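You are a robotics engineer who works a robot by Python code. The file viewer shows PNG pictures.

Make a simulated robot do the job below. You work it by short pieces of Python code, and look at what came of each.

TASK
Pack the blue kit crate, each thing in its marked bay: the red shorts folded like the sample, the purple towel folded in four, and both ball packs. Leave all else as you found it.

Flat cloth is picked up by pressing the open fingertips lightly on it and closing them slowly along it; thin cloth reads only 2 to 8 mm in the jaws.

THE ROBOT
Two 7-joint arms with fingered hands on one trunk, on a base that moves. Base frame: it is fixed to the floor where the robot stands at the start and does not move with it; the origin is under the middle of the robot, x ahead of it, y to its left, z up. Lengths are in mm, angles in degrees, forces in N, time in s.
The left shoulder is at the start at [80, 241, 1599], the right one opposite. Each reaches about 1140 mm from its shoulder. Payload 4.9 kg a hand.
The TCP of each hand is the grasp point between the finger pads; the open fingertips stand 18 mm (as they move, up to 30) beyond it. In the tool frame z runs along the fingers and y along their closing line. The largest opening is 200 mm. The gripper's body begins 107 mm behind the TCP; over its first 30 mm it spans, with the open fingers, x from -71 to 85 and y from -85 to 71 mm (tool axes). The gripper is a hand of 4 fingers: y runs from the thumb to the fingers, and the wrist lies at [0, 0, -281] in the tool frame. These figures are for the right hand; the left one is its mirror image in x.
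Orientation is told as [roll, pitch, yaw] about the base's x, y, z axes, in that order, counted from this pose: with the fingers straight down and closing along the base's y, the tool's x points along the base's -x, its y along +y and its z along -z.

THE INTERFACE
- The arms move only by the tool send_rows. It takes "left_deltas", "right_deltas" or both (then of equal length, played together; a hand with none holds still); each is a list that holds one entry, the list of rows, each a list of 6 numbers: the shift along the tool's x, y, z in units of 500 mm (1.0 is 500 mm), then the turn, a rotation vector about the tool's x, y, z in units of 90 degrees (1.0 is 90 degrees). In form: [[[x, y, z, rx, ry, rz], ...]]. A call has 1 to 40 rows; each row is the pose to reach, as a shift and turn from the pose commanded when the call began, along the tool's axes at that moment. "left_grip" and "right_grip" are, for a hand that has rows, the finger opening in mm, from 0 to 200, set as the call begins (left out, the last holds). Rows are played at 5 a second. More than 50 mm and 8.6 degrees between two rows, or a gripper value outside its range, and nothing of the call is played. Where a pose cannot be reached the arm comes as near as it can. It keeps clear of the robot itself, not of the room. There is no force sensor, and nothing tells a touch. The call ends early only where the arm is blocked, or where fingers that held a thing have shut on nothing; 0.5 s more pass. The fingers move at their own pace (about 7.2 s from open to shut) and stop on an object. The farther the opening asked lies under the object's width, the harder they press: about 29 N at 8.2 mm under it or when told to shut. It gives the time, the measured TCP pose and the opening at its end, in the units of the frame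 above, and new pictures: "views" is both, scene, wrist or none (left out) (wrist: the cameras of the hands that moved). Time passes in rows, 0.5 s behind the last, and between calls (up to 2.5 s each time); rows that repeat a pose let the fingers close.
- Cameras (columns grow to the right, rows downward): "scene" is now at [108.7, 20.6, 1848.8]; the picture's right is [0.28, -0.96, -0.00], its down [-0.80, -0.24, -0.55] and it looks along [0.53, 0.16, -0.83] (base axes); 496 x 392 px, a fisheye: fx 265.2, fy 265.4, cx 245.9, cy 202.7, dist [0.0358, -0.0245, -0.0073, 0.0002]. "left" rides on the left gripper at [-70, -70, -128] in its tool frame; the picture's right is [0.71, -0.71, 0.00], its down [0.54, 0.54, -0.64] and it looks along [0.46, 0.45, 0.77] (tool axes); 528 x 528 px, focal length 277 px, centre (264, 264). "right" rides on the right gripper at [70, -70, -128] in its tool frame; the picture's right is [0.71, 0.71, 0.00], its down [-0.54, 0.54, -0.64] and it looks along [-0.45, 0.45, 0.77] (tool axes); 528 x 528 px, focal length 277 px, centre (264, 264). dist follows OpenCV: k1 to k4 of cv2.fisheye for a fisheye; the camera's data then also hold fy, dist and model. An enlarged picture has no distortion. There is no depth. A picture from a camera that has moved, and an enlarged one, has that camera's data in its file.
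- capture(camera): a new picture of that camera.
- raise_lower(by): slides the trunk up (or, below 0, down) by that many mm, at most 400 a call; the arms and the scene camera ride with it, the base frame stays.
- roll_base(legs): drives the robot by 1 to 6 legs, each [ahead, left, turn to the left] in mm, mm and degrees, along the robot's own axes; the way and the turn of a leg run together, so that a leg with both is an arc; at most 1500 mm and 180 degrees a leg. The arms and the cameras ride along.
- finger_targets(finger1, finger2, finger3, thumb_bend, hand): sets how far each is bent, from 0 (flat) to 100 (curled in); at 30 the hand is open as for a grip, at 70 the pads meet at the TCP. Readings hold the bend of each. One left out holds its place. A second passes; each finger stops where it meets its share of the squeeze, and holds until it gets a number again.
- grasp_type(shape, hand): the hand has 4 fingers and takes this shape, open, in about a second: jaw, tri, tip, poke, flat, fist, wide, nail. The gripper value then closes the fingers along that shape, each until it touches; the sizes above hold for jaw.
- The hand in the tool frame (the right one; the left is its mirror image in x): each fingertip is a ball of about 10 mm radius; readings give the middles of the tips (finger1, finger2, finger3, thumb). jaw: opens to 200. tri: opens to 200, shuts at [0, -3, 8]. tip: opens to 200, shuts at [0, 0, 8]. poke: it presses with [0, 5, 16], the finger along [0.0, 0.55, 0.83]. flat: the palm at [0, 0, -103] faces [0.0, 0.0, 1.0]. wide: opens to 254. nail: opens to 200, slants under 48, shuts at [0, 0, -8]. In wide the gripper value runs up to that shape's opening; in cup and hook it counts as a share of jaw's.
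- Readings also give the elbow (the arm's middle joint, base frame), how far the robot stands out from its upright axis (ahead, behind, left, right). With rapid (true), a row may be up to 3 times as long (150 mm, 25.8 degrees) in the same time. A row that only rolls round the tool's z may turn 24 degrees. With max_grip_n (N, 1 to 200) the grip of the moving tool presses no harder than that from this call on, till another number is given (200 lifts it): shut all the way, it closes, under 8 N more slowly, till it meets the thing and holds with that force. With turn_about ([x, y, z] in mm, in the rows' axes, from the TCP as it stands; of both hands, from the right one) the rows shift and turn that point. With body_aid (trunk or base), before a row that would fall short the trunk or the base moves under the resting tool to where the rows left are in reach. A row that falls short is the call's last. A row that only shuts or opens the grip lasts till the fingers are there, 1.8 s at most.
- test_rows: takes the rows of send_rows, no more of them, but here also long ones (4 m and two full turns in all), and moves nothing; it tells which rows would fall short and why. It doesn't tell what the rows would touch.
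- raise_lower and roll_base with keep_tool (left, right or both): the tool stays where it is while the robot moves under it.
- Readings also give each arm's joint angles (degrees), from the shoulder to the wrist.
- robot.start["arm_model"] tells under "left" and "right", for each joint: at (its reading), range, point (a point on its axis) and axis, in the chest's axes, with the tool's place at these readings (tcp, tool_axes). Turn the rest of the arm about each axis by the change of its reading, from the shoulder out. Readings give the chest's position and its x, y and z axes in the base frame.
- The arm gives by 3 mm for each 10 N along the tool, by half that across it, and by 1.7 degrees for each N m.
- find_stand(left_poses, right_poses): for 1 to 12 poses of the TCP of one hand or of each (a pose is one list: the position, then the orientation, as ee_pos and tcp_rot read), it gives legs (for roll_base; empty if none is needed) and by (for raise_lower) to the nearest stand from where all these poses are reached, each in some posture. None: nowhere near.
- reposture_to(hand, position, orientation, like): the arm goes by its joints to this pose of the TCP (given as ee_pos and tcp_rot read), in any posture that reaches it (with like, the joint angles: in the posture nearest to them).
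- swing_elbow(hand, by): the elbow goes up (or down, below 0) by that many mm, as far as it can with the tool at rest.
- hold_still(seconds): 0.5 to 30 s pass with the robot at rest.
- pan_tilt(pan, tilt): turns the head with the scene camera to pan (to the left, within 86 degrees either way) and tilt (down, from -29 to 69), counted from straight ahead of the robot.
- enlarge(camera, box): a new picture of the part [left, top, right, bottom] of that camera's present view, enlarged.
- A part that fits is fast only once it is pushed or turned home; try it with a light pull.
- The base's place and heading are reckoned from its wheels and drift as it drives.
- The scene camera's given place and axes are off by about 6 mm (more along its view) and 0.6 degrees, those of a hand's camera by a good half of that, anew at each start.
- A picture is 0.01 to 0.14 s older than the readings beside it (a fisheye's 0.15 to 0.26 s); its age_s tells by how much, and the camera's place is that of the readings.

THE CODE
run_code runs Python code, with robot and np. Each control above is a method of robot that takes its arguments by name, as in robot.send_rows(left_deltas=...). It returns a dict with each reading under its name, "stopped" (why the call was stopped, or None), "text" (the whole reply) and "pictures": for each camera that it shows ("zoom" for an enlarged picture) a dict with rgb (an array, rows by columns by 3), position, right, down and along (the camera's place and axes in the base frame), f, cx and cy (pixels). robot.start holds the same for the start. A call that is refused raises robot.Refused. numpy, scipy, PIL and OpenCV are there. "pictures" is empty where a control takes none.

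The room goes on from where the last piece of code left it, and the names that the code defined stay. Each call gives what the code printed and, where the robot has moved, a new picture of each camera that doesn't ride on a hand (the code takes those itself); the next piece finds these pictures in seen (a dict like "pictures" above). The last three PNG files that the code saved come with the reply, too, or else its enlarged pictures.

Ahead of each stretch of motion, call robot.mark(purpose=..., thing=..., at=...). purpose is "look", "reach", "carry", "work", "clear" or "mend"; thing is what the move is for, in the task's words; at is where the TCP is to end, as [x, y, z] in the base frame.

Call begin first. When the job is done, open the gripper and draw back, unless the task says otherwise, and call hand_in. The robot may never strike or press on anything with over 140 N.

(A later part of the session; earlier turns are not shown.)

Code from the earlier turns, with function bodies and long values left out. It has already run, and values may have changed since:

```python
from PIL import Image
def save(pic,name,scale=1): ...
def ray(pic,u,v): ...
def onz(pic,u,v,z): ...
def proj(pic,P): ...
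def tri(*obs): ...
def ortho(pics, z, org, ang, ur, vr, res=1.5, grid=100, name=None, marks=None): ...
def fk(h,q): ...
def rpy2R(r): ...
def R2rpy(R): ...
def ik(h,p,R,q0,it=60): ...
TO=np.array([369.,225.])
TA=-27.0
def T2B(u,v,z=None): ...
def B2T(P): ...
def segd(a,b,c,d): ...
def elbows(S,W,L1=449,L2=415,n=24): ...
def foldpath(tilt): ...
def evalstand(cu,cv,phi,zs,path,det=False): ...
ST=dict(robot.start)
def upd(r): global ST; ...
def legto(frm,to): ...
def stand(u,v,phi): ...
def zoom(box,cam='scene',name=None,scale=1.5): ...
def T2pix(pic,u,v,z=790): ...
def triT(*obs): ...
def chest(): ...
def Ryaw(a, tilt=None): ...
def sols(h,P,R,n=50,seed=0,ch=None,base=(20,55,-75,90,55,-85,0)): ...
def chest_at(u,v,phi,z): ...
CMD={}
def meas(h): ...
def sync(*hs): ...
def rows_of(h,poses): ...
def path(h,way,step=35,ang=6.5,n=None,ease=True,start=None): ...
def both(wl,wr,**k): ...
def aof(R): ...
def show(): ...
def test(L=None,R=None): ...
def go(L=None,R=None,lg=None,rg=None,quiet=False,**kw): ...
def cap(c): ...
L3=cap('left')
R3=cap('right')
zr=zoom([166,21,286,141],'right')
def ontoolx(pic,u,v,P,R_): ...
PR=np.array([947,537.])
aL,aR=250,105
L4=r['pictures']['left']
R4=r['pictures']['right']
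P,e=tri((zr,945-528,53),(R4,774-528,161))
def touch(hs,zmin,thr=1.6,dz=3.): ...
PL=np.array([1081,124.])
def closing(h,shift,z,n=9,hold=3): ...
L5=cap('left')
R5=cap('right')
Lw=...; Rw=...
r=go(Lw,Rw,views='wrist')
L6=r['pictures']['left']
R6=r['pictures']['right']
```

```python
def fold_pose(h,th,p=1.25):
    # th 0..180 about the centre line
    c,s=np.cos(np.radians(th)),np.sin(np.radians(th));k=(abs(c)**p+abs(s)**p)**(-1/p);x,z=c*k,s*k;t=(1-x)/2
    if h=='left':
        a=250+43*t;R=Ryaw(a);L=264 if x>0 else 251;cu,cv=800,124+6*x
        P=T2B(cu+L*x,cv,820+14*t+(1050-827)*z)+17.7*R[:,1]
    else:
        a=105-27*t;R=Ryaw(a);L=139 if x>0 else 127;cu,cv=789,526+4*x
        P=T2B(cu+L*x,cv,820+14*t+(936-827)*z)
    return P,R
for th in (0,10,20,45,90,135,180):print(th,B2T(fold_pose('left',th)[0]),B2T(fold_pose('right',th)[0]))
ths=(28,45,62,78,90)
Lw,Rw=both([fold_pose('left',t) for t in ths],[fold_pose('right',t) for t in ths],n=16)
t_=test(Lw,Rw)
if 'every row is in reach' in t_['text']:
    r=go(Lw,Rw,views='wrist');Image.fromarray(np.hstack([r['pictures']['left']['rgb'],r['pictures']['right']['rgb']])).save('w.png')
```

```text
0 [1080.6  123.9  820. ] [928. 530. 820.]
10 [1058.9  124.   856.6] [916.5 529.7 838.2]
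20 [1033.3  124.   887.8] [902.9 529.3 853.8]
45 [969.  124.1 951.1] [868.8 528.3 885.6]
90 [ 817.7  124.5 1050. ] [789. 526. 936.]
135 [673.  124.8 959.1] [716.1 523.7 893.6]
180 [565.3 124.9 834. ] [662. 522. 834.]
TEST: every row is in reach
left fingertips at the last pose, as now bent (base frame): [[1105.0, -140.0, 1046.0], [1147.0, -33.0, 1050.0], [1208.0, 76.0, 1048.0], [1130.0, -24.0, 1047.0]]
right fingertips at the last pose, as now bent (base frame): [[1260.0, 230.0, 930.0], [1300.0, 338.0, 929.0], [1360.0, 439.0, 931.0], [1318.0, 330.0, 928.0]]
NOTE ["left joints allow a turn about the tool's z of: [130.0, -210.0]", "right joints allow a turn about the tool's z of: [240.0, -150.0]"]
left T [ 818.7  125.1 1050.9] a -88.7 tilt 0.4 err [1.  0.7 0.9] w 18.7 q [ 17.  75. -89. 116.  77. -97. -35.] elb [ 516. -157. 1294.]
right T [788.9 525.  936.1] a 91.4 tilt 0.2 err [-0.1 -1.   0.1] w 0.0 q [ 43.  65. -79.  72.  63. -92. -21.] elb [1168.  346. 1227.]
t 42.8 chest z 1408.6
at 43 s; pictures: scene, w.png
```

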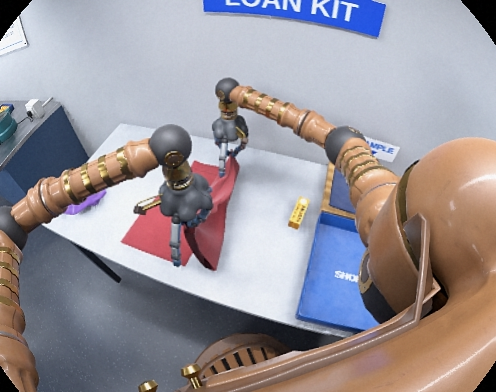

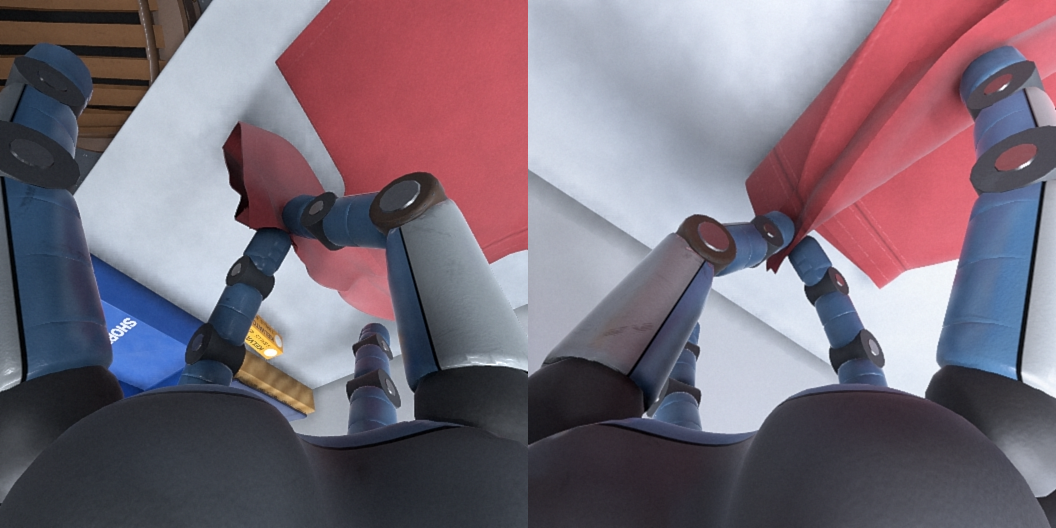

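```python
leg=legto(ST['robot x, y, heading'],stand(830,-290,44.4));leg[2]=0.;print(leg)
r=upd(robot.roll_base(legs=[leg],keep_tool='both'));show();print(r['text'][-300:]);sync()
print(B2T(ST['robot x, y, heading']))
S4=r['pictures']['scene'];L7=cap('left');R7=cap('right')
za=zoom([150,140,320,310]);zb=zoom([250,140,420,330])
_=ortho([S4,zb,za],803,TO,TA,(300,1300),(-50,800),res=1.2,name='o.png')
Image.fromarray(np.hstack([L7['rgb'],R7['rgb']])).save('w.png')
```

```text
[191.21314837711253, 198.5257726030173, 0.0]
left T [ 816.9  125.6 1051. ] a -88.7 tilt 0.3 err [-0.8  1.1  1. ] w 18.7 q [-15.  74. -86. 108.  75. -99. -11.] elb [ 427.   -7. 1284.]
right T [787.8 525.1 936.4] a 91.3 tilt 0.1 err [-1.2 -0.9  0.4] w 0.0 q [ 79.  62. -87.  97.  62. -96. -31.] elb [1129.  286. 1197.]
t 50.0 chest z 1408.4
1197.0]
trunk travel left (down, up): [-426.0, 414.0]
robot x, y, heading: [972.6, -406.7, 107.6]
stands out: [710.0, 300.0, 330.0, 710.0]
chest position: [977.5, -402.3, 1408.4]
chest axes: [[-0.3027, 0.9531, -0.0037], [-0.9531, -0.3027, 0.0033], [0.0021, 0.0045, 1.0]]
head pan, tilt: [-28.0, 53.9]
[ 824.6 -288.8  107.6]
at 51 s; pictures: scene, o.png, w.png
```

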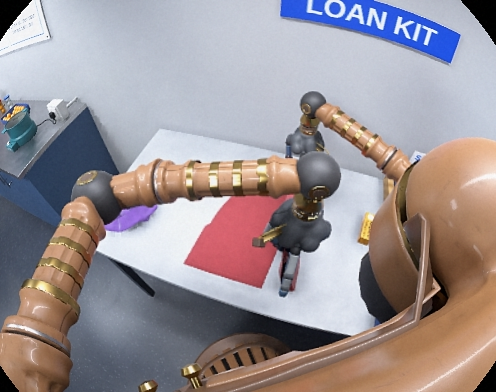

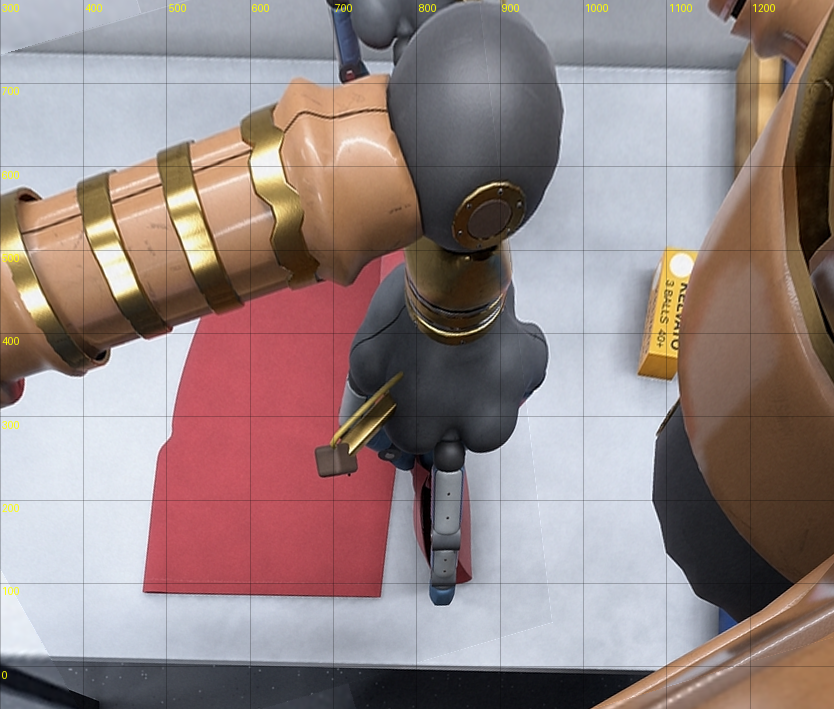

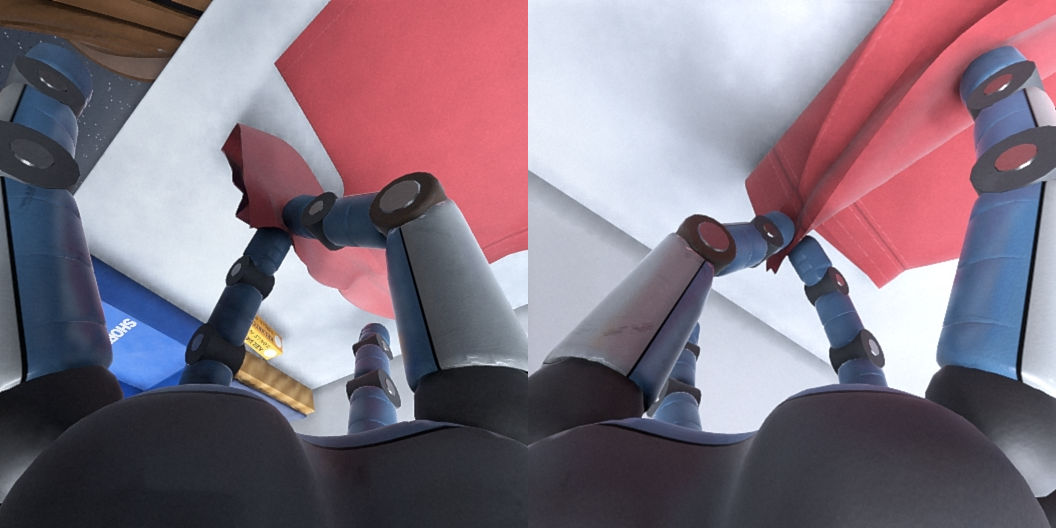

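```python
print('waist L',B2T(onz(R7,879-528,288,808)),'band',B2T(onz(R7,905-528,270,805)),'hem inner',B2T(onz(L7,275,63,803)))
ths=(105,120,135,150,162,172)
Lw,Rw=both([fold_pose('left',t) for t in ths],[fold_pose('right',t) for t in ths],n=18)
t_=test(Lw,Rw)
if 'every row is in reach' in t_['text']:
    r=go(Lw,Rw,views='wrist');L8=r['pictures']['left'];R8=r['pictures']['right'];Image.fromarray(np.hstack([L8['rgb'],R8['rgb']])).save('w.png')
    S4=cap('scene');za=zoom([160,150,320,310],name='z1.png')
```

```text
waist L [595.9 551.8 808. ] band [597.7 512.4 805. ] hem inner [756.9  81.5 803. ]
TEST: every row is in reach
left fingertips at the last pose, as now bent (base frame): [[933.0, -43.0, 857.0], [936.0, 72.0, 861.0], [956.0, 195.0, 859.0], [917.0, 75.0, 858.0]]
right fingertips at the last pose, as now bent (base frame): [[1132.0, 295.0, 842.0], [1195.0, 392.0, 840.0], [1276.0, 477.0, 842.0], [1211.0, 380.0, 839.0]]
NOTE ["left joints allow a turn about the tool's z of: [160.0, -220.0]", "right joints allow a turn about the tool's z of: [210.0, -160.0]"]
left T [581.  125.1 863.5] a -68.5 tilt 0.3 err [-0.5  0.2  0.6] w 18.7 q [  14.   63. -103.  106.   60.  -86.  -17.] elb [ 284. -165. 1195.]
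right T [670.  522.4 847.9] a 79.1 tilt 0.1 err [-0.1  0.2  0. ] w 0.0 q [ 64.  56. -86.  83.  55. -90. -16.] elb [1024.  301. 1158.]
t 55.2 chest z 1408.3
at 55 s; pictures: scene, w.png, z1.png
```

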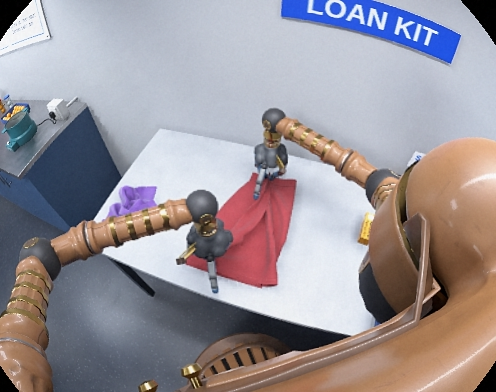

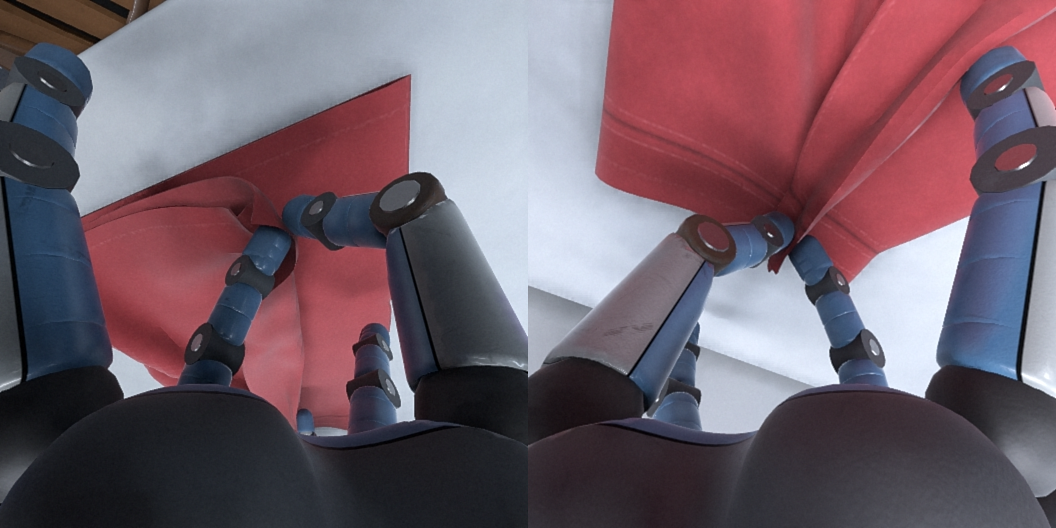

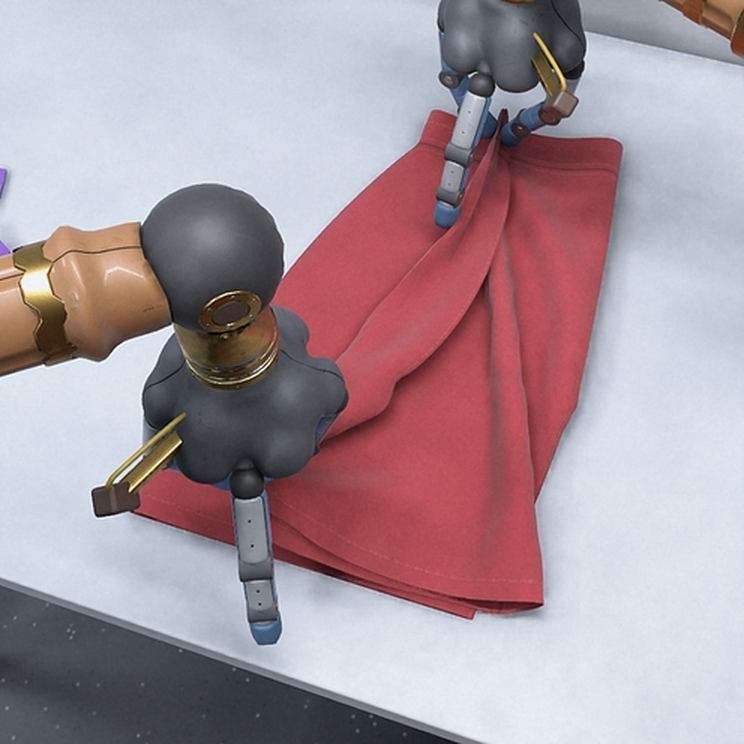

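```python
o=[ortho([p],808,TO,TA,(430,900),(30,640),res=1.1,grid=50) for p in (za,L8,R8)]
Image.fromarray(np.hstack(o)).save('o.png')
print('hem outer lower',B2T(onz(L8,411,74,803)),'waist fold',B2T(onz(R8,596-528,175,810)))
```

```text
hem outer lower [472.8  84.6 803. ] waist fold [787.5 565.3 810. ]
at 55 s; pictures: o.png
```

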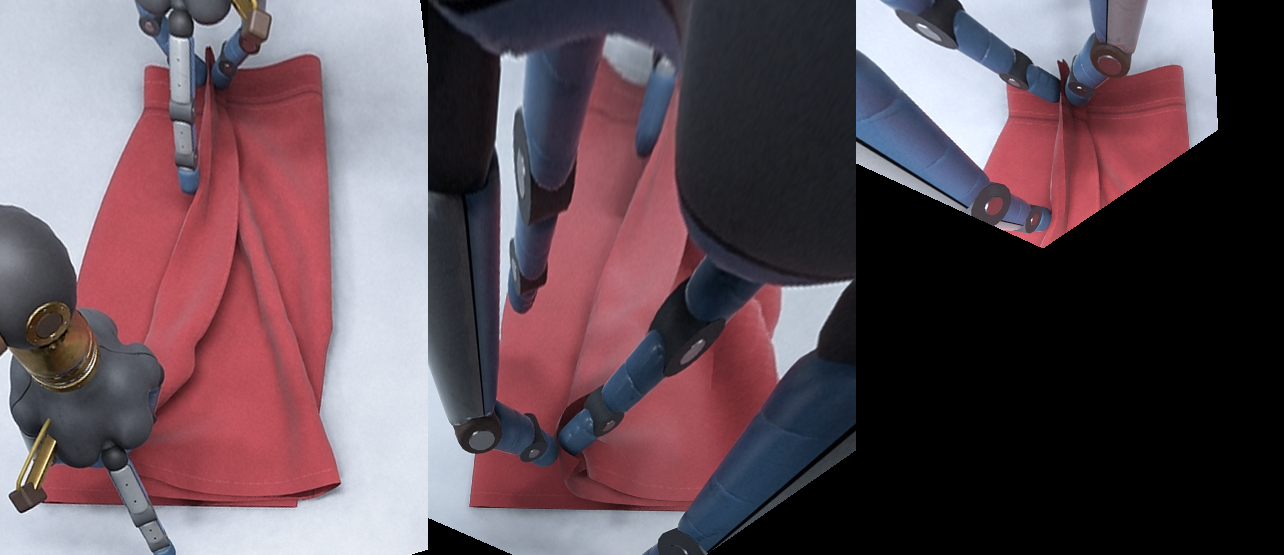

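```python
RL=Ryaw(290);RR=Ryaw(80)
Lw,Rw=both([(T2B(548,118,848),RL),(T2B(530,116,835),RL)],[(T2B(664,523,840),RR),(T2B(659,524,835),RR)],n=7)
go(Lw,Rw)
za=zoom([160,150,320,310],name='z1.png')
robot.mark(purpose='clear',thing='red shorts',at=T2B(450,110,900).tolist())
Lw=[CMD['left']]*3+path('left',[(T2B(495,110,836),RL),(T2B(460,104,845),RL),(T2B(440,104,890),RL)],n=11)
Rw=[CMD['right']]*3+path('right',[(T2B(625,526,836),RR),(T2B(590,528,845),RR),(T2B(575,530,890),RR)],n=11)
r=go(Lw,Rw,lg=30,rg=30,views='wrist');L8=r['pictures']['left'];R8=r['pictures']['right'];Image.fromarray(np.hstack([L8['rgb'],R8['rgb']])).save('w.png')
za=zoom([160,150,320,310],name='z2.png')
```

```text
NOTE ["left joints allow a turn about the tool's z of: [160.0, -240.0]", "right joints allow a turn about the tool's z of: [210.0, -160.0]"]
left T [529.8 117.4 835.4] a -70.0 tilt 0.4 err [-0.2  1.4  0.4] w 18.7 q [  20.   63. -107.  104.   59.  -82.  -24.] elb [ 263. -196. 1195.]
right T [658.6 523.7 834.7] a 79.8 tilt 0.1 err [-0.4 -0.3 -0.3] w 0.0 q [ 62.  55. -86.  81.  55. -88. -17.] elb [1012.  300. 1156.]
t 57.0 chest z 1409.4
NOTE ["left joints allow a turn about the tool's z of: [150.0, -230.0]", "right joints allow a turn about the tool's z of: [210.0, -160.0]"]
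left T [440.3 103.8 889.9] a -69.9 tilt 0.2 err [ 0.3 -0.2 -0.1] w 30.2 q [  29.   69. -104.  108.   65.  -83.  -31.] elb [ 216. -245. 1236.]
right T [576.  529.9 889.7] a 79.9 tilt 0.1 err [ 1.  -0.1 -0.3] w 29.9 q [ 51.  60. -80.  76.  58. -91. -13.] elb [ 944.  328. 1188.]
t 61.6 chest z 1408.1
at 62 s; pictures: scene, z1.png, w.png, z2.png
```

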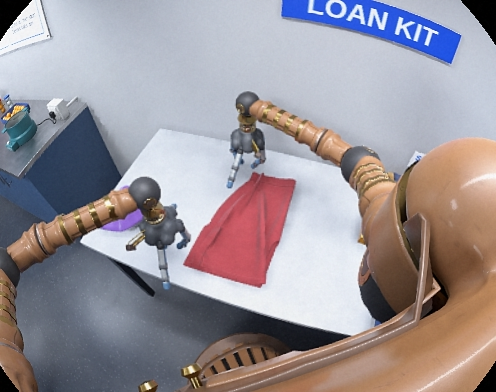

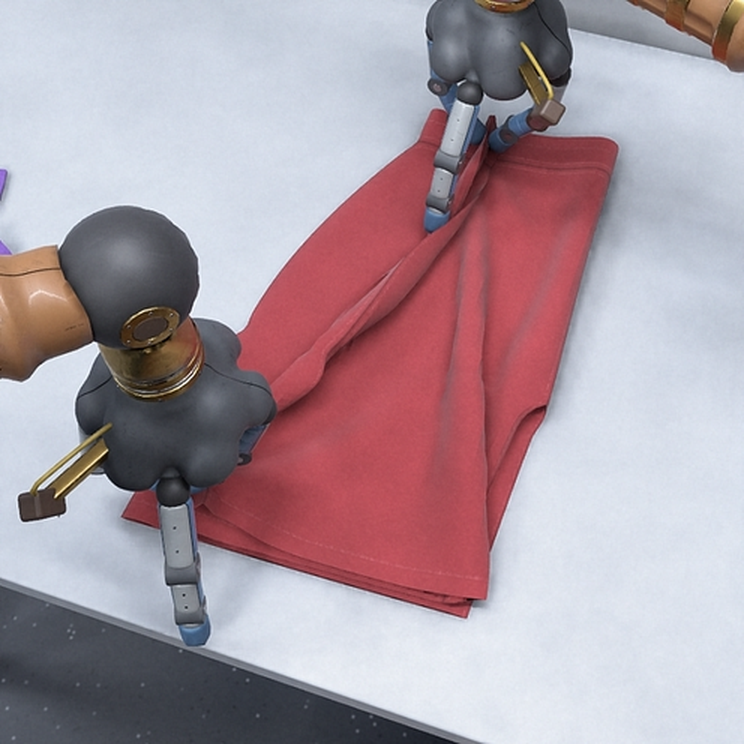

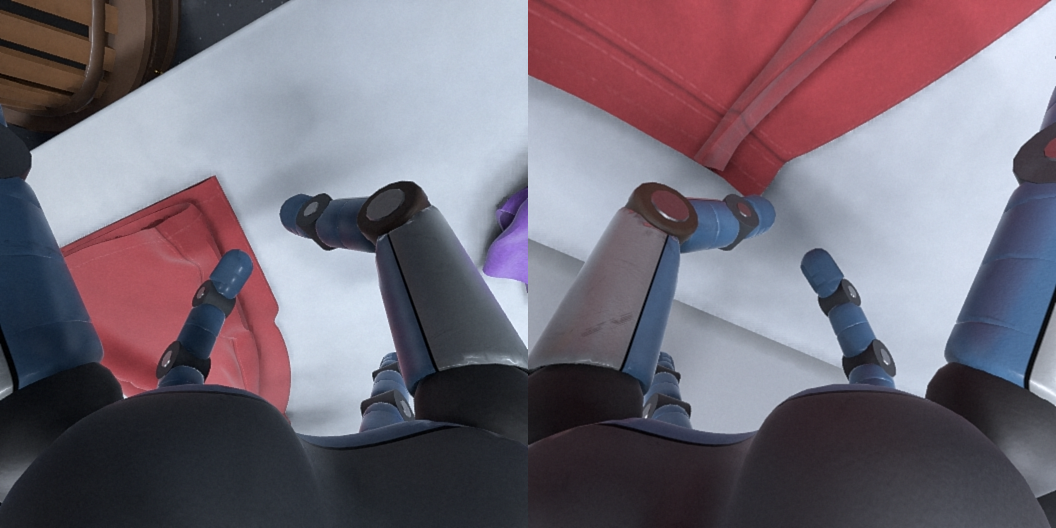

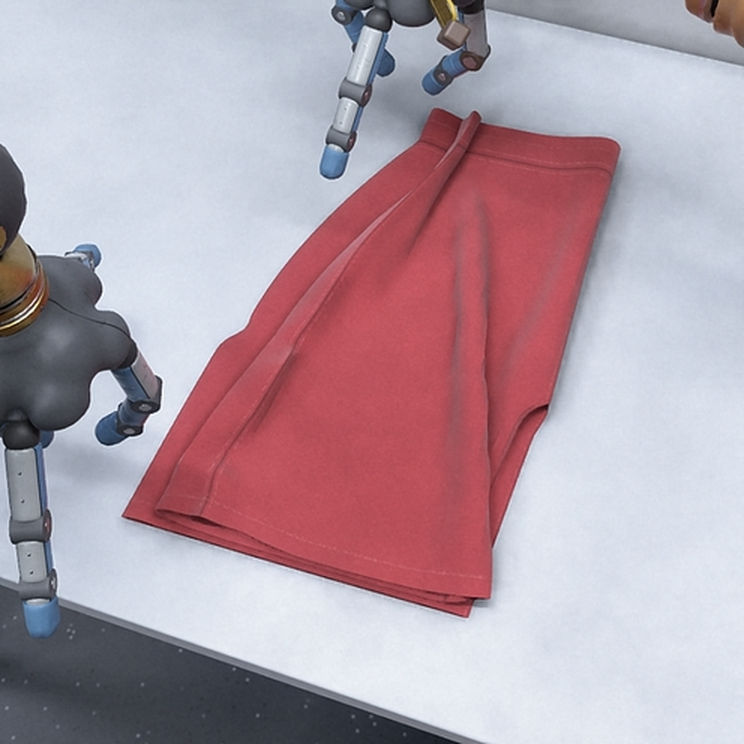

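```python
z1_=zoom([205,160,285,240],name='z1.png');z2_=zoom([178,210,258,290],name='z2.png')
o=[ortho([p],808,TO,TA,(430,850),(30,640),res=0.9,grid=50) for p in (za,L8,R8)]
Image.fromarray(np.hstack(o)).save('o.png')
```

```text
at 62 s; pictures: z1.png, z2.png, o.png
```

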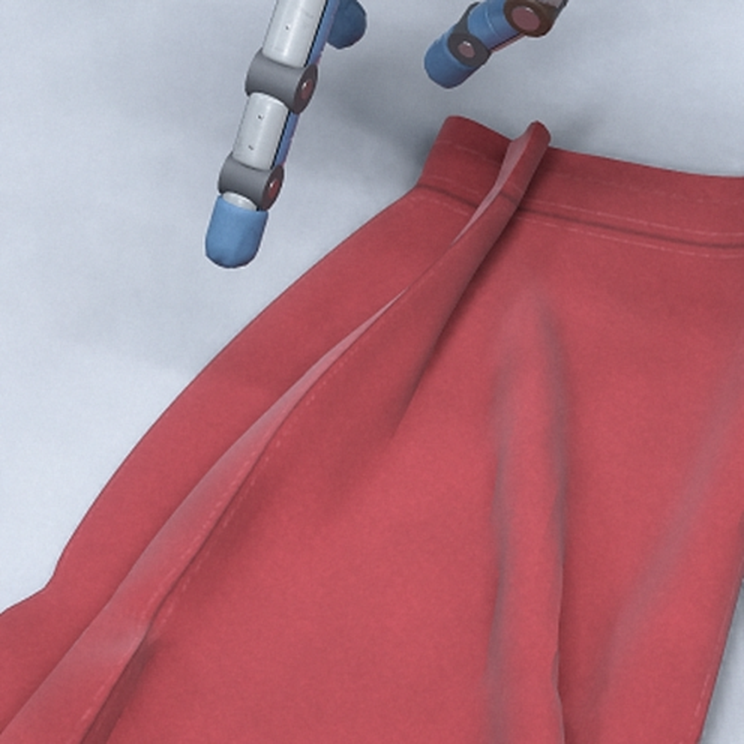

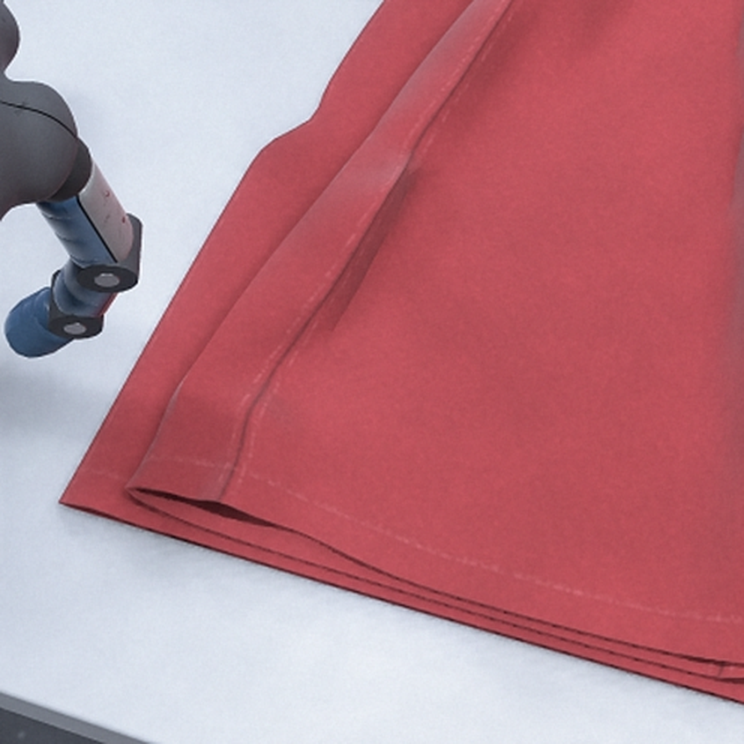

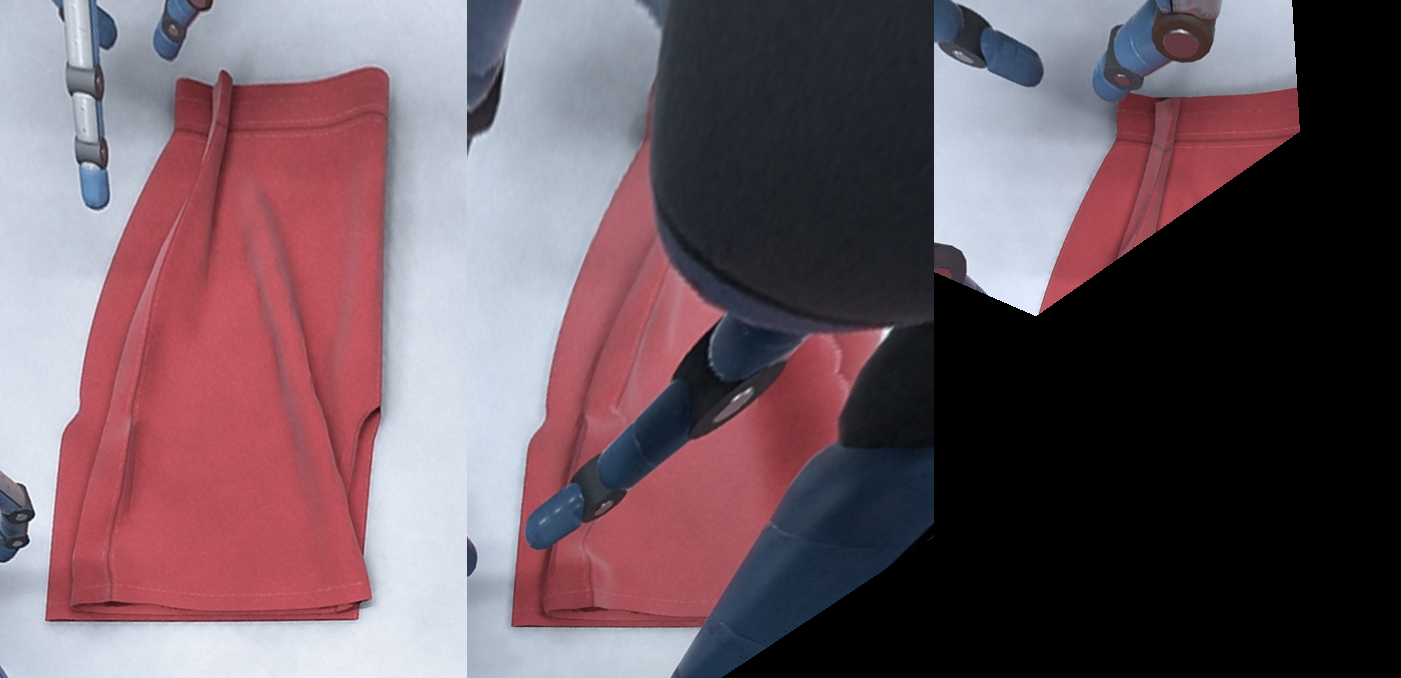

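```python
zl=zoom([60,160,320,420],'left',name='z1.png',scale=1.5);zr=zoom([120,0,370,250],'right',name='z2.png',scale=1.5)
```

```text
at 62 s; pictures: z1.png, z2.png
```

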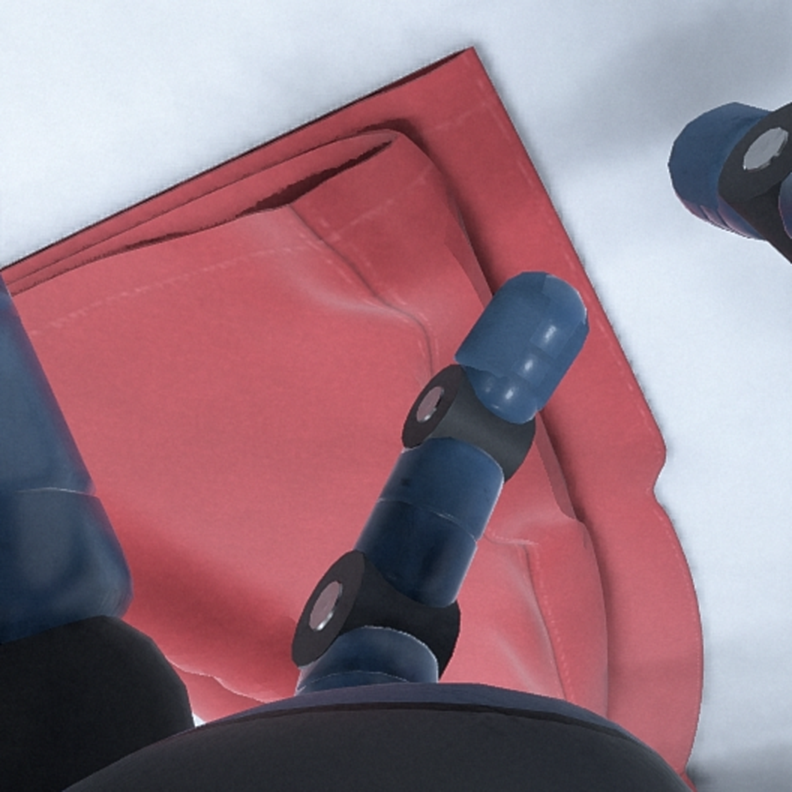

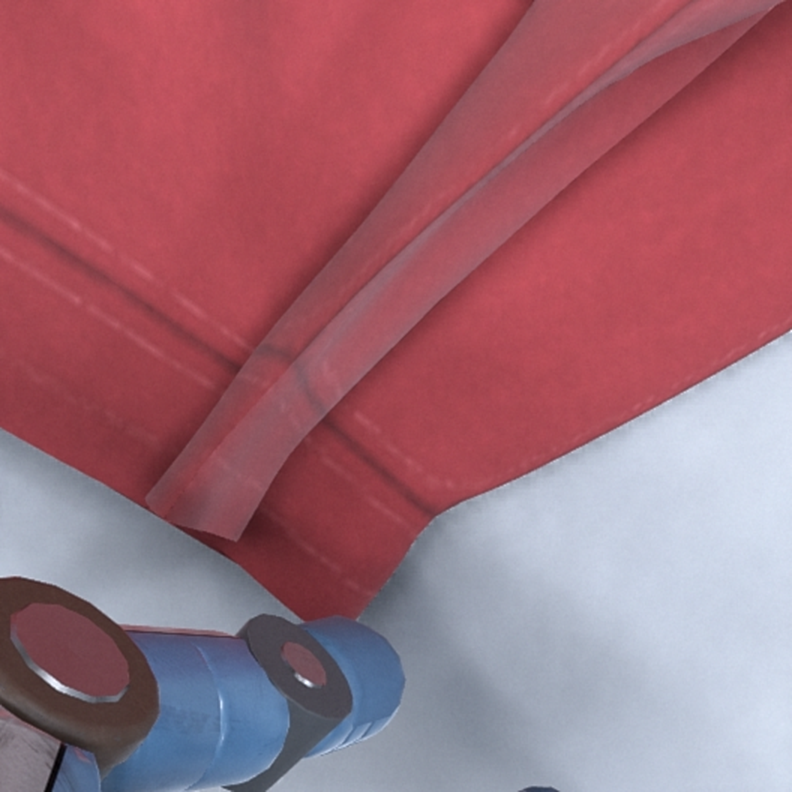

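```python
def tr(*obs,s=1.5):
    P,e=tri(*[(p,u/s,v/s) for p,u,v in obs]);return B2T(P),e
print('lower corner',tr((zl,472,46),(z2_,59,503)))
print('upper fold corner',tr((zl,398,133),(z2_,127,489)))
print('seam hem',tr((zl,292,205),(z2_,222,500)))
print('seam notch',tr((zl,530,545),(z2_,412,152)))
print('lower notch',tr((zl,653,490),(z2_,316,118)))
print('waist ridge',tr((zr,165,517),(z1_,537,122)))
print('band ridge',tr((zr,290,355),(z1_,503,195)))
print('lower band',tr((zr,440,515),(z1_,418,183)))
```

```text
lower corner (array([470.5,  79.8, 805.6]), [2.3, 2.3])
upper fold corner (array([497. ,  88.9, 816.3]), [2.4, 2.4])
seam hem (array([534.7,  93.8, 820.1]), [2.5, 2.5])
seam notch (array([552. , 260.4, 819.9]), [0.7, 0.7])
lower notch (array([502.3, 273.5, 800.6]), [2.0, 2.0])
waist ridge (array([641.4, 521.8, 869.4]), [0.5, 0.5])
band ridge (array([635.4, 492.4, 851.3]), [1.2, 1.2])
lower band (array([593.4, 508.4, 826.6]), [2.1, 2.1])
at 62 s; pictures: none, as the robot has not moved
```

```python
robot.mark(purpose='work',thing='red shorts',at=T2B(505,175,826).tolist())
RL=Ryaw(353);RR=Ryaw(156)
Lw,Rw=both([(T2B(530,160,880),Ryaw(335)),(T2B(567,175,850),RL),(T2B(567,175,826),RL)],[(T2B(630,490,895),Ryaw(125)),(T2B(648,458,865),RR),(T2B(646,458,831),RR)],n=16)
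t_=test(Lw,Rw)
if 'every row is in reach' in t_['text']:
    r=go(Lw,Rw,lg=100,rg=100,views='wrist');L9=r['pictures']['left'];R9=r['pictures']['right']
    Lw,Rw=both([(T2B(540,177,826),RL)],[(T2B(612,468,830),RR)],n=6)
    r=go(Lw,Rw,views='wrist');L10=r['pictures']['left'];R10=r['pictures']['right']
    Image.fromarray(np.vstack([np.hstack([L9['rgb'],R9['rgb']]),np.hstack([L10['rgb'],R10['rgb']])])).save('w.png')
    za=zoom([160,150,320,310],name='z2.png')
```

```text
TEST: every row is in reach
left fingertips at the last pose, as now bent (base frame): [[1075.0, 42.0, 839.0], [968.0, 144.0, 818.0], [834.0, 205.0, 838.0], [940.0, 103.0, 818.0]]
right fingertips at the last pose, as now bent (base frame): [[1245.0, 226.0, 844.0], [1134.0, 324.0, 823.0], [1061.0, 453.0, 844.0], [1173.0, 355.0, 823.0]]
NOTE ["left joints allow a turn about the tool's z of: [220.0, -170.0]", "right joints allow a turn about the tool's z of: [290.0, -100.0]"]
left T [566.8 175.5 826.1] a -7.3 tilt 0.2 err [-0.2  0.5  0.1] w 100.4 q [ 11.  54. -95.  94.  54. -88.  33.] elb [ 325. -163. 1146.]
right T [646.9 457.9 830.7] a 156.1 tilt 0.2 err [ 0.9 -0.1 -0.3] w 99.7 q [ 64.  61. -99.  91.  61. -83. -81.] elb [1034.  317. 1187.]
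t 65.3 chest z 1408.8
NOTE ["left joints allow a turn about the tool's z of: [210.0, -170.0]", "right joints allow a turn about the tool's z of: [280.0, -90.0]"]
left T [540.6 177.1 826.2] a -7.3 tilt 0.1 err [0.6 0.1 0.2] w 100.4 q [ 13.  55. -95.  93.  54. -88.  31.] elb [ 316. -172. 1148.]
right T [613.3 468.3 830.6] a 156.1 tilt 0.0 err [1.3 0.3 0.6] w 99.7 q [ 59.  61. -96.  86.  61. -82. -81.] elb [ 999.  324. 1189.]
t 67.1 chest z 1408.7
at 67 s; pictures: scene, w.png, z2.png
```

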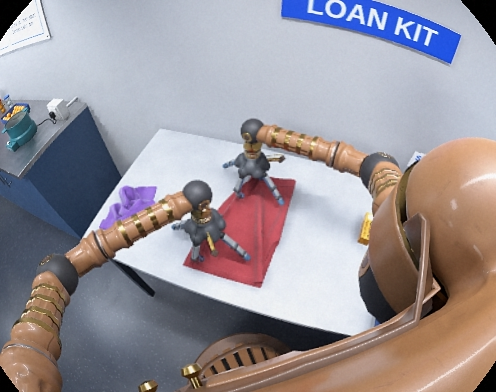

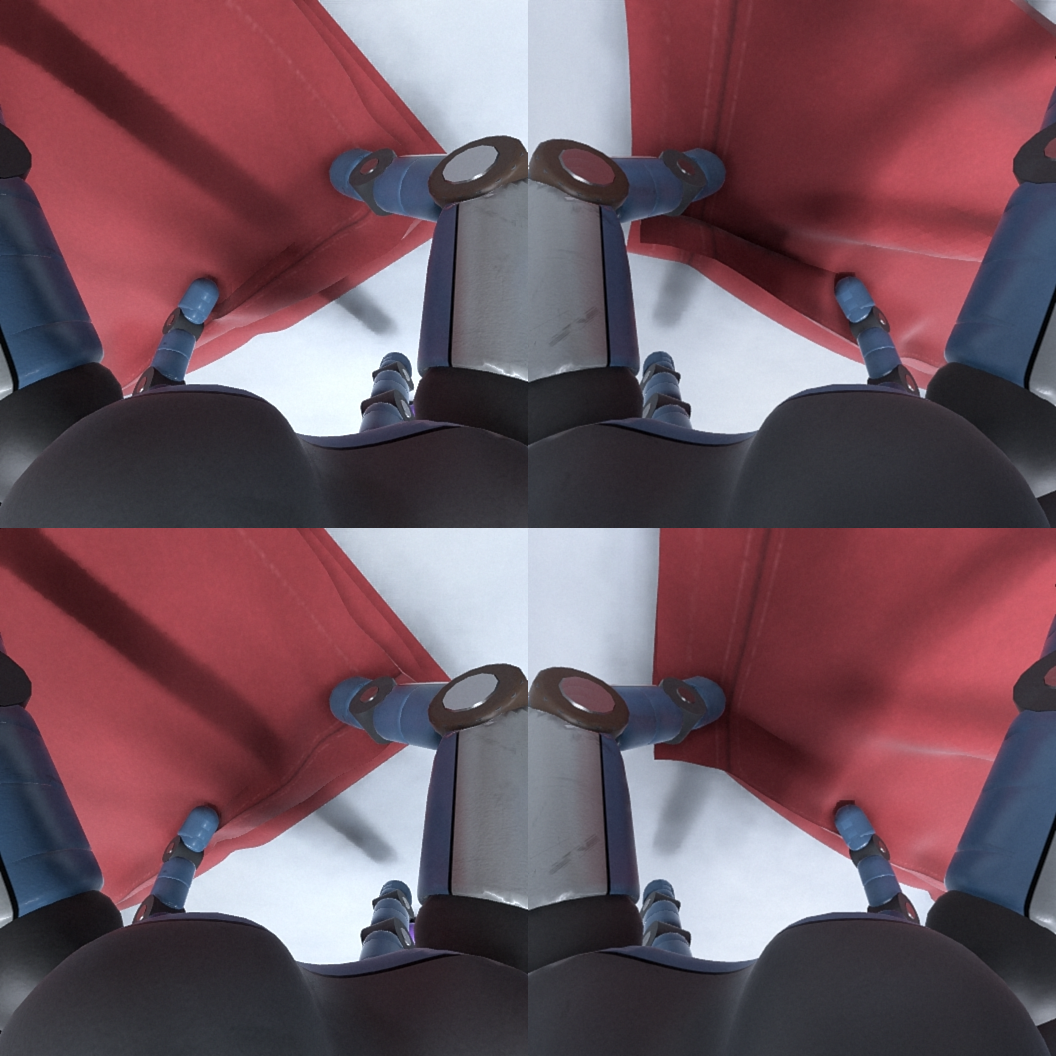

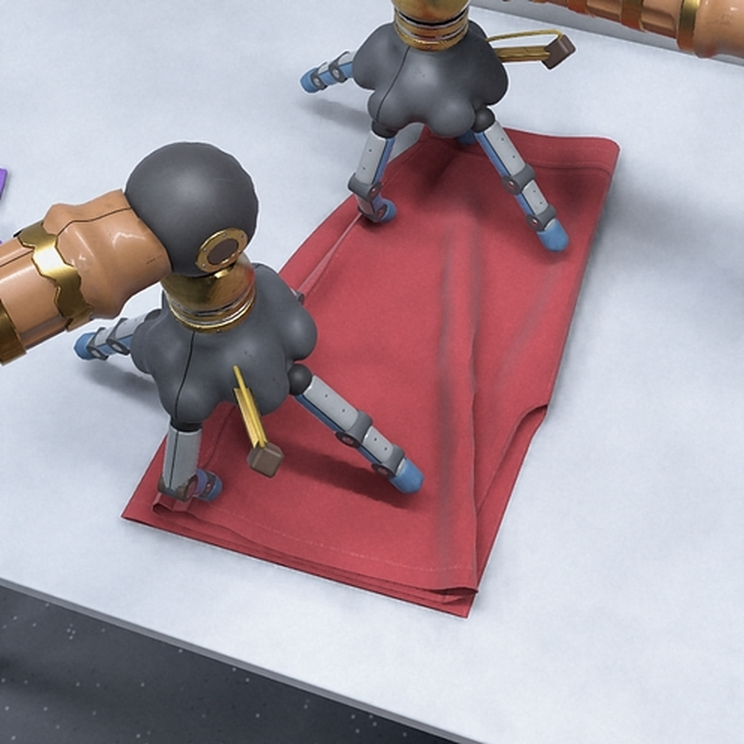

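```python
Lw,Rw=both([(T2B(506,179,825),RL)],[(T2B(578,478,828),RR)],n=6)
Lw+=path('left',[(T2B(480,170,900),RL)],n=5,start=Lw[-1]);Rw+=path('right',[(T2B(575,490,900),RR)],n=5,start=Rw[-1])
r=go(Lw,Rw,views='wrist');L10=r['pictures']['left'];R10=r['pictures']['right']
za=zoom([160,150,320,310],name='z2.png')
o=[ortho([p],808,TO,TA,(430,850),(30,640),res=0.9,grid=50) for p in (za,L10,R10)]
Image.fromarray(np.hstack(o)).save('o.png')
```

```text
NOTE ["left joints allow a turn about the tool's z of: [210.0, -160.0]", "right joints allow a turn about the tool's z of: [290.0, -90.0]"]
left T [480.5 170.6 899.8] a -7.3 tilt 0.1 err [ 0.5  0.6 -0.2] w 100.4 q [ 19.  60. -92.  99.  60. -93.  28.] elb [ 273. -192. 1183.]
right T [575.8 490.1 900.2] a 156.1 tilt 0.1 err [0.8 0.1 0.2] w 100.1 q [ 54.  66. -91.  84.  66. -86. -80.] elb [ 967.  346. 1226.]
t 69.8 chest z 1408.7
at 70 s; pictures: scene, z2.png, o.png
```

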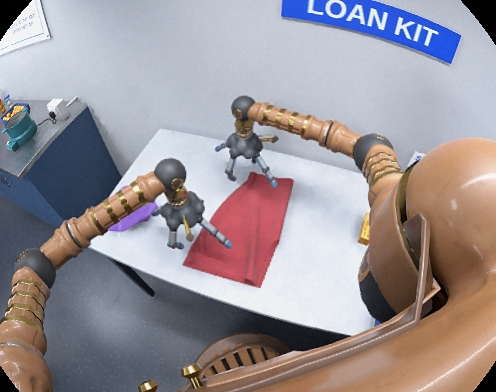

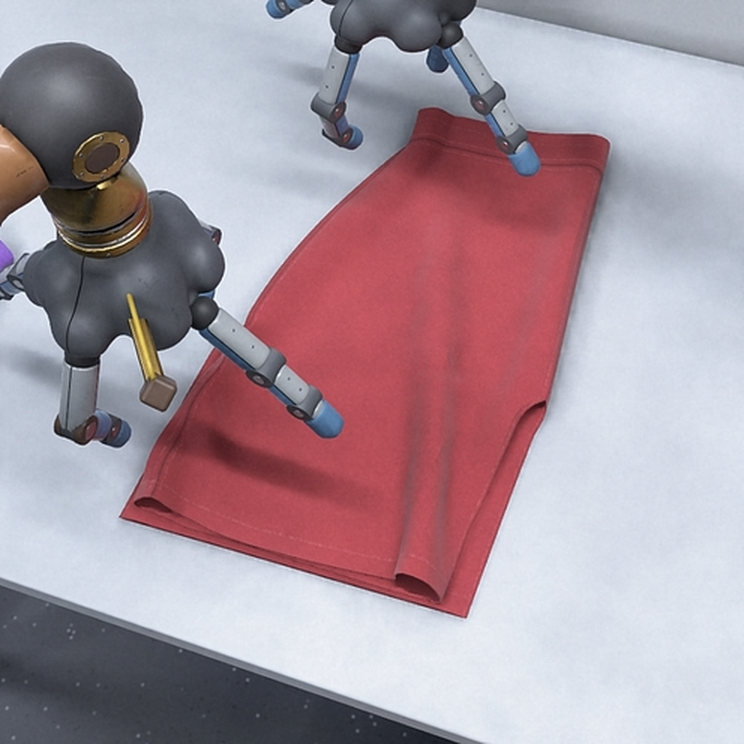

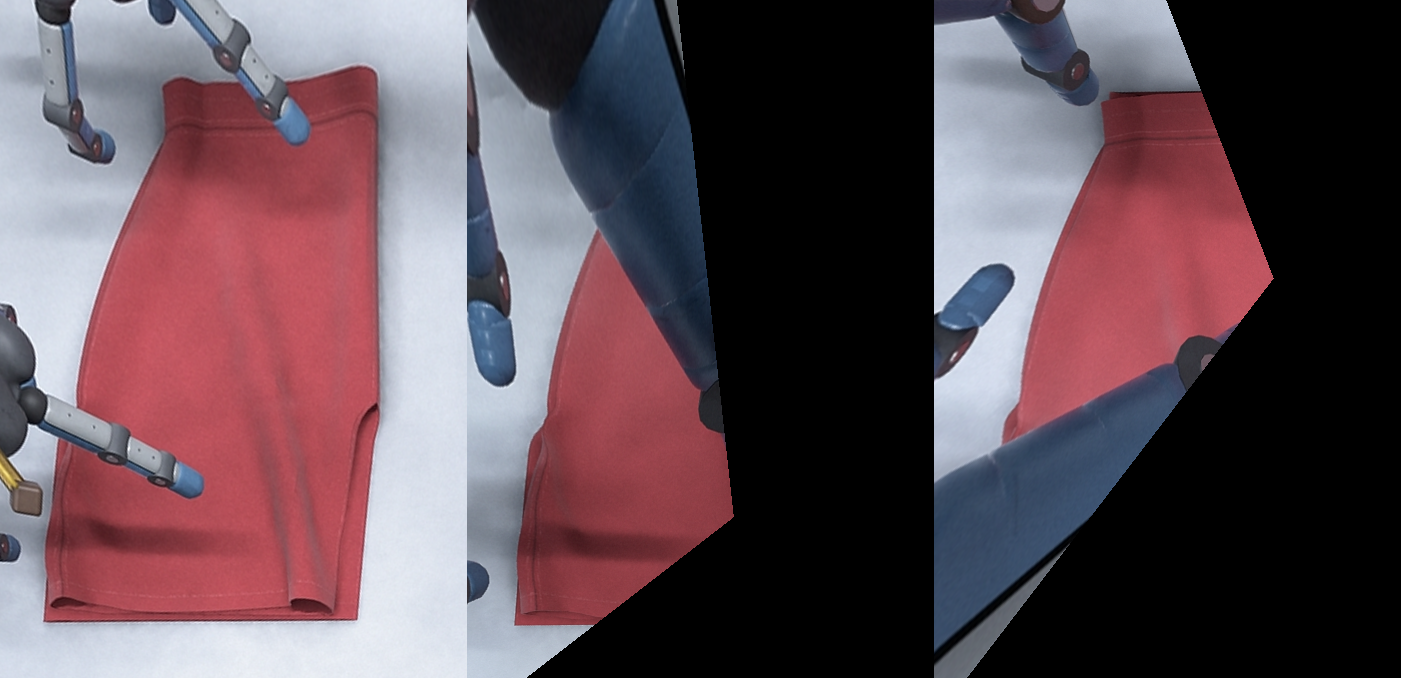

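```python
robot.mark(purpose='reach',thing='red shorts',at=T2B(674,545,820).tolist())
RR=Ryaw(182)
Lw,Rw=both([(T2B(400,200,930),Ryaw(353))],[(T2B(650,535,890),Ryaw(175)),(T2B(674,545,850),RR)],n=9)
r=go(Lw,Rw,lg=54,rg=50,views='wrist');R11=r['pictures']['right']
save(R11,'r.png',1.5)
_=ortho([R11],810,TO,TA,(540,820),(430,640),res=0.4,grid=20,name='o.png')
```

```text
NOTE ["left joints allow a turn about the tool's z of: [190.0, -170.0]", "right joints allow a turn about the tool's z of: [320.0, -50.0]"]
left T [400.4 200.  930.5] a -7.3 tilt 0.2 err [ 0.4 -0.   0.5] w 53.6 q [ 20.  64. -88.  92.  64. -93.  19.] elb [ 254. -193. 1213.]
right T [674.8 545.1 849.6] a -177.8 tilt 0.2 err [ 0.8  0.1 -0.4] w 49.3 q [  62.   66.  -96.   80.   67.  -80. -117.] elb [1027.  336. 1223.]
t 72.0 chest z 1409.0
at 72 s; pictures: scene, r.png, o.png
```

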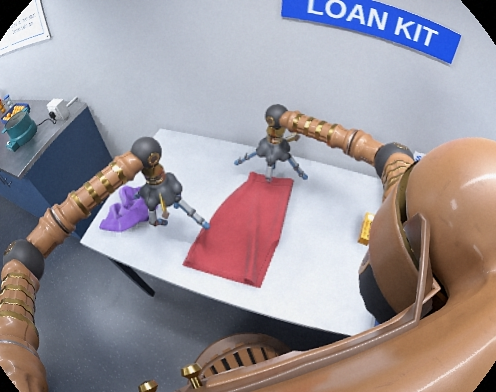

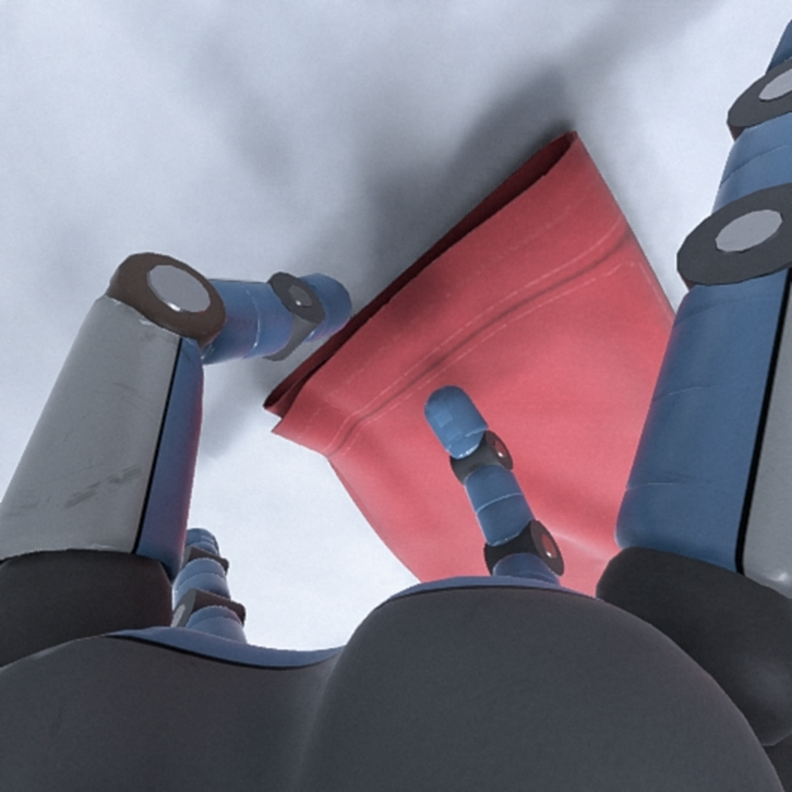

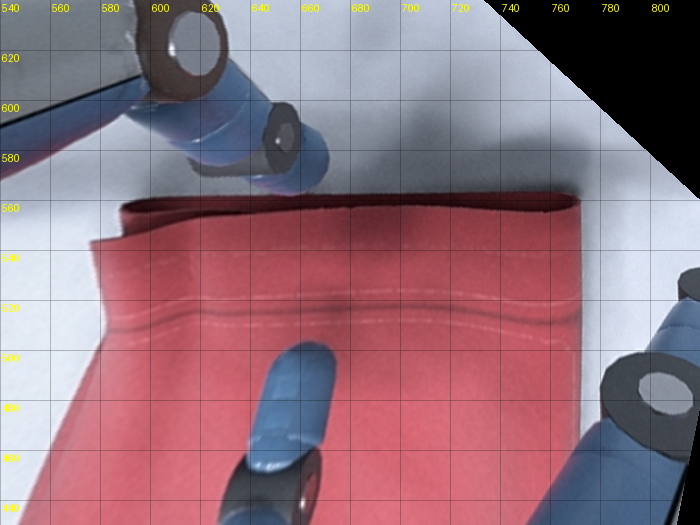

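```python
eu=T2B(1,0,0)-T2B(0,0,0);ev=T2B(0,1,0)-T2B(0,0,0);ez=np.array([0,0,1.])
RR=Ryaw(182,-3.5*eu)
go(R=path('right',[(T2B(675,544,822),RR)],n=5))
touch(['right'],812,thr=2.2,dz=2.5)
print(ST['right_fingertips'])
R11=cap('right');save(R11,'r.png',1.5)
```

```text
NOTE ["right joints allow a turn about the tool's z of: [320.0, -50.0]"]
left T [400.4 200.  930.4] a -7.3 tilt 0.1 err [ 0.4 -0.   0.4] w 53.6 q [ 20.  64. -88.  92.  64. -93.  19.] elb [ 254. -193. 1213.]
right T [676.  543.9 822.7] a -177.7 tilt 3.6 err [ 1.  -0.1  0.7] w 49.7 q [  60.   65.  -96.   74.   70.  -79. -121.] elb [1012.  335. 1213.]
t 73.4 chest z 1408.6
NOTE ["right joints allow a turn about the tool's z of: [320.0, -50.0]"]
right cmd 819.5 err 2.3 w 49.0 tipz 8.3 7.9
[[140.5, 0.2, -7.9], [0.2, 34.6, 8.3], [-146.2, 0.3, -12.6], [0.1, -35.8, 7.9]]
at 74 s; pictures: scene, r.png
```

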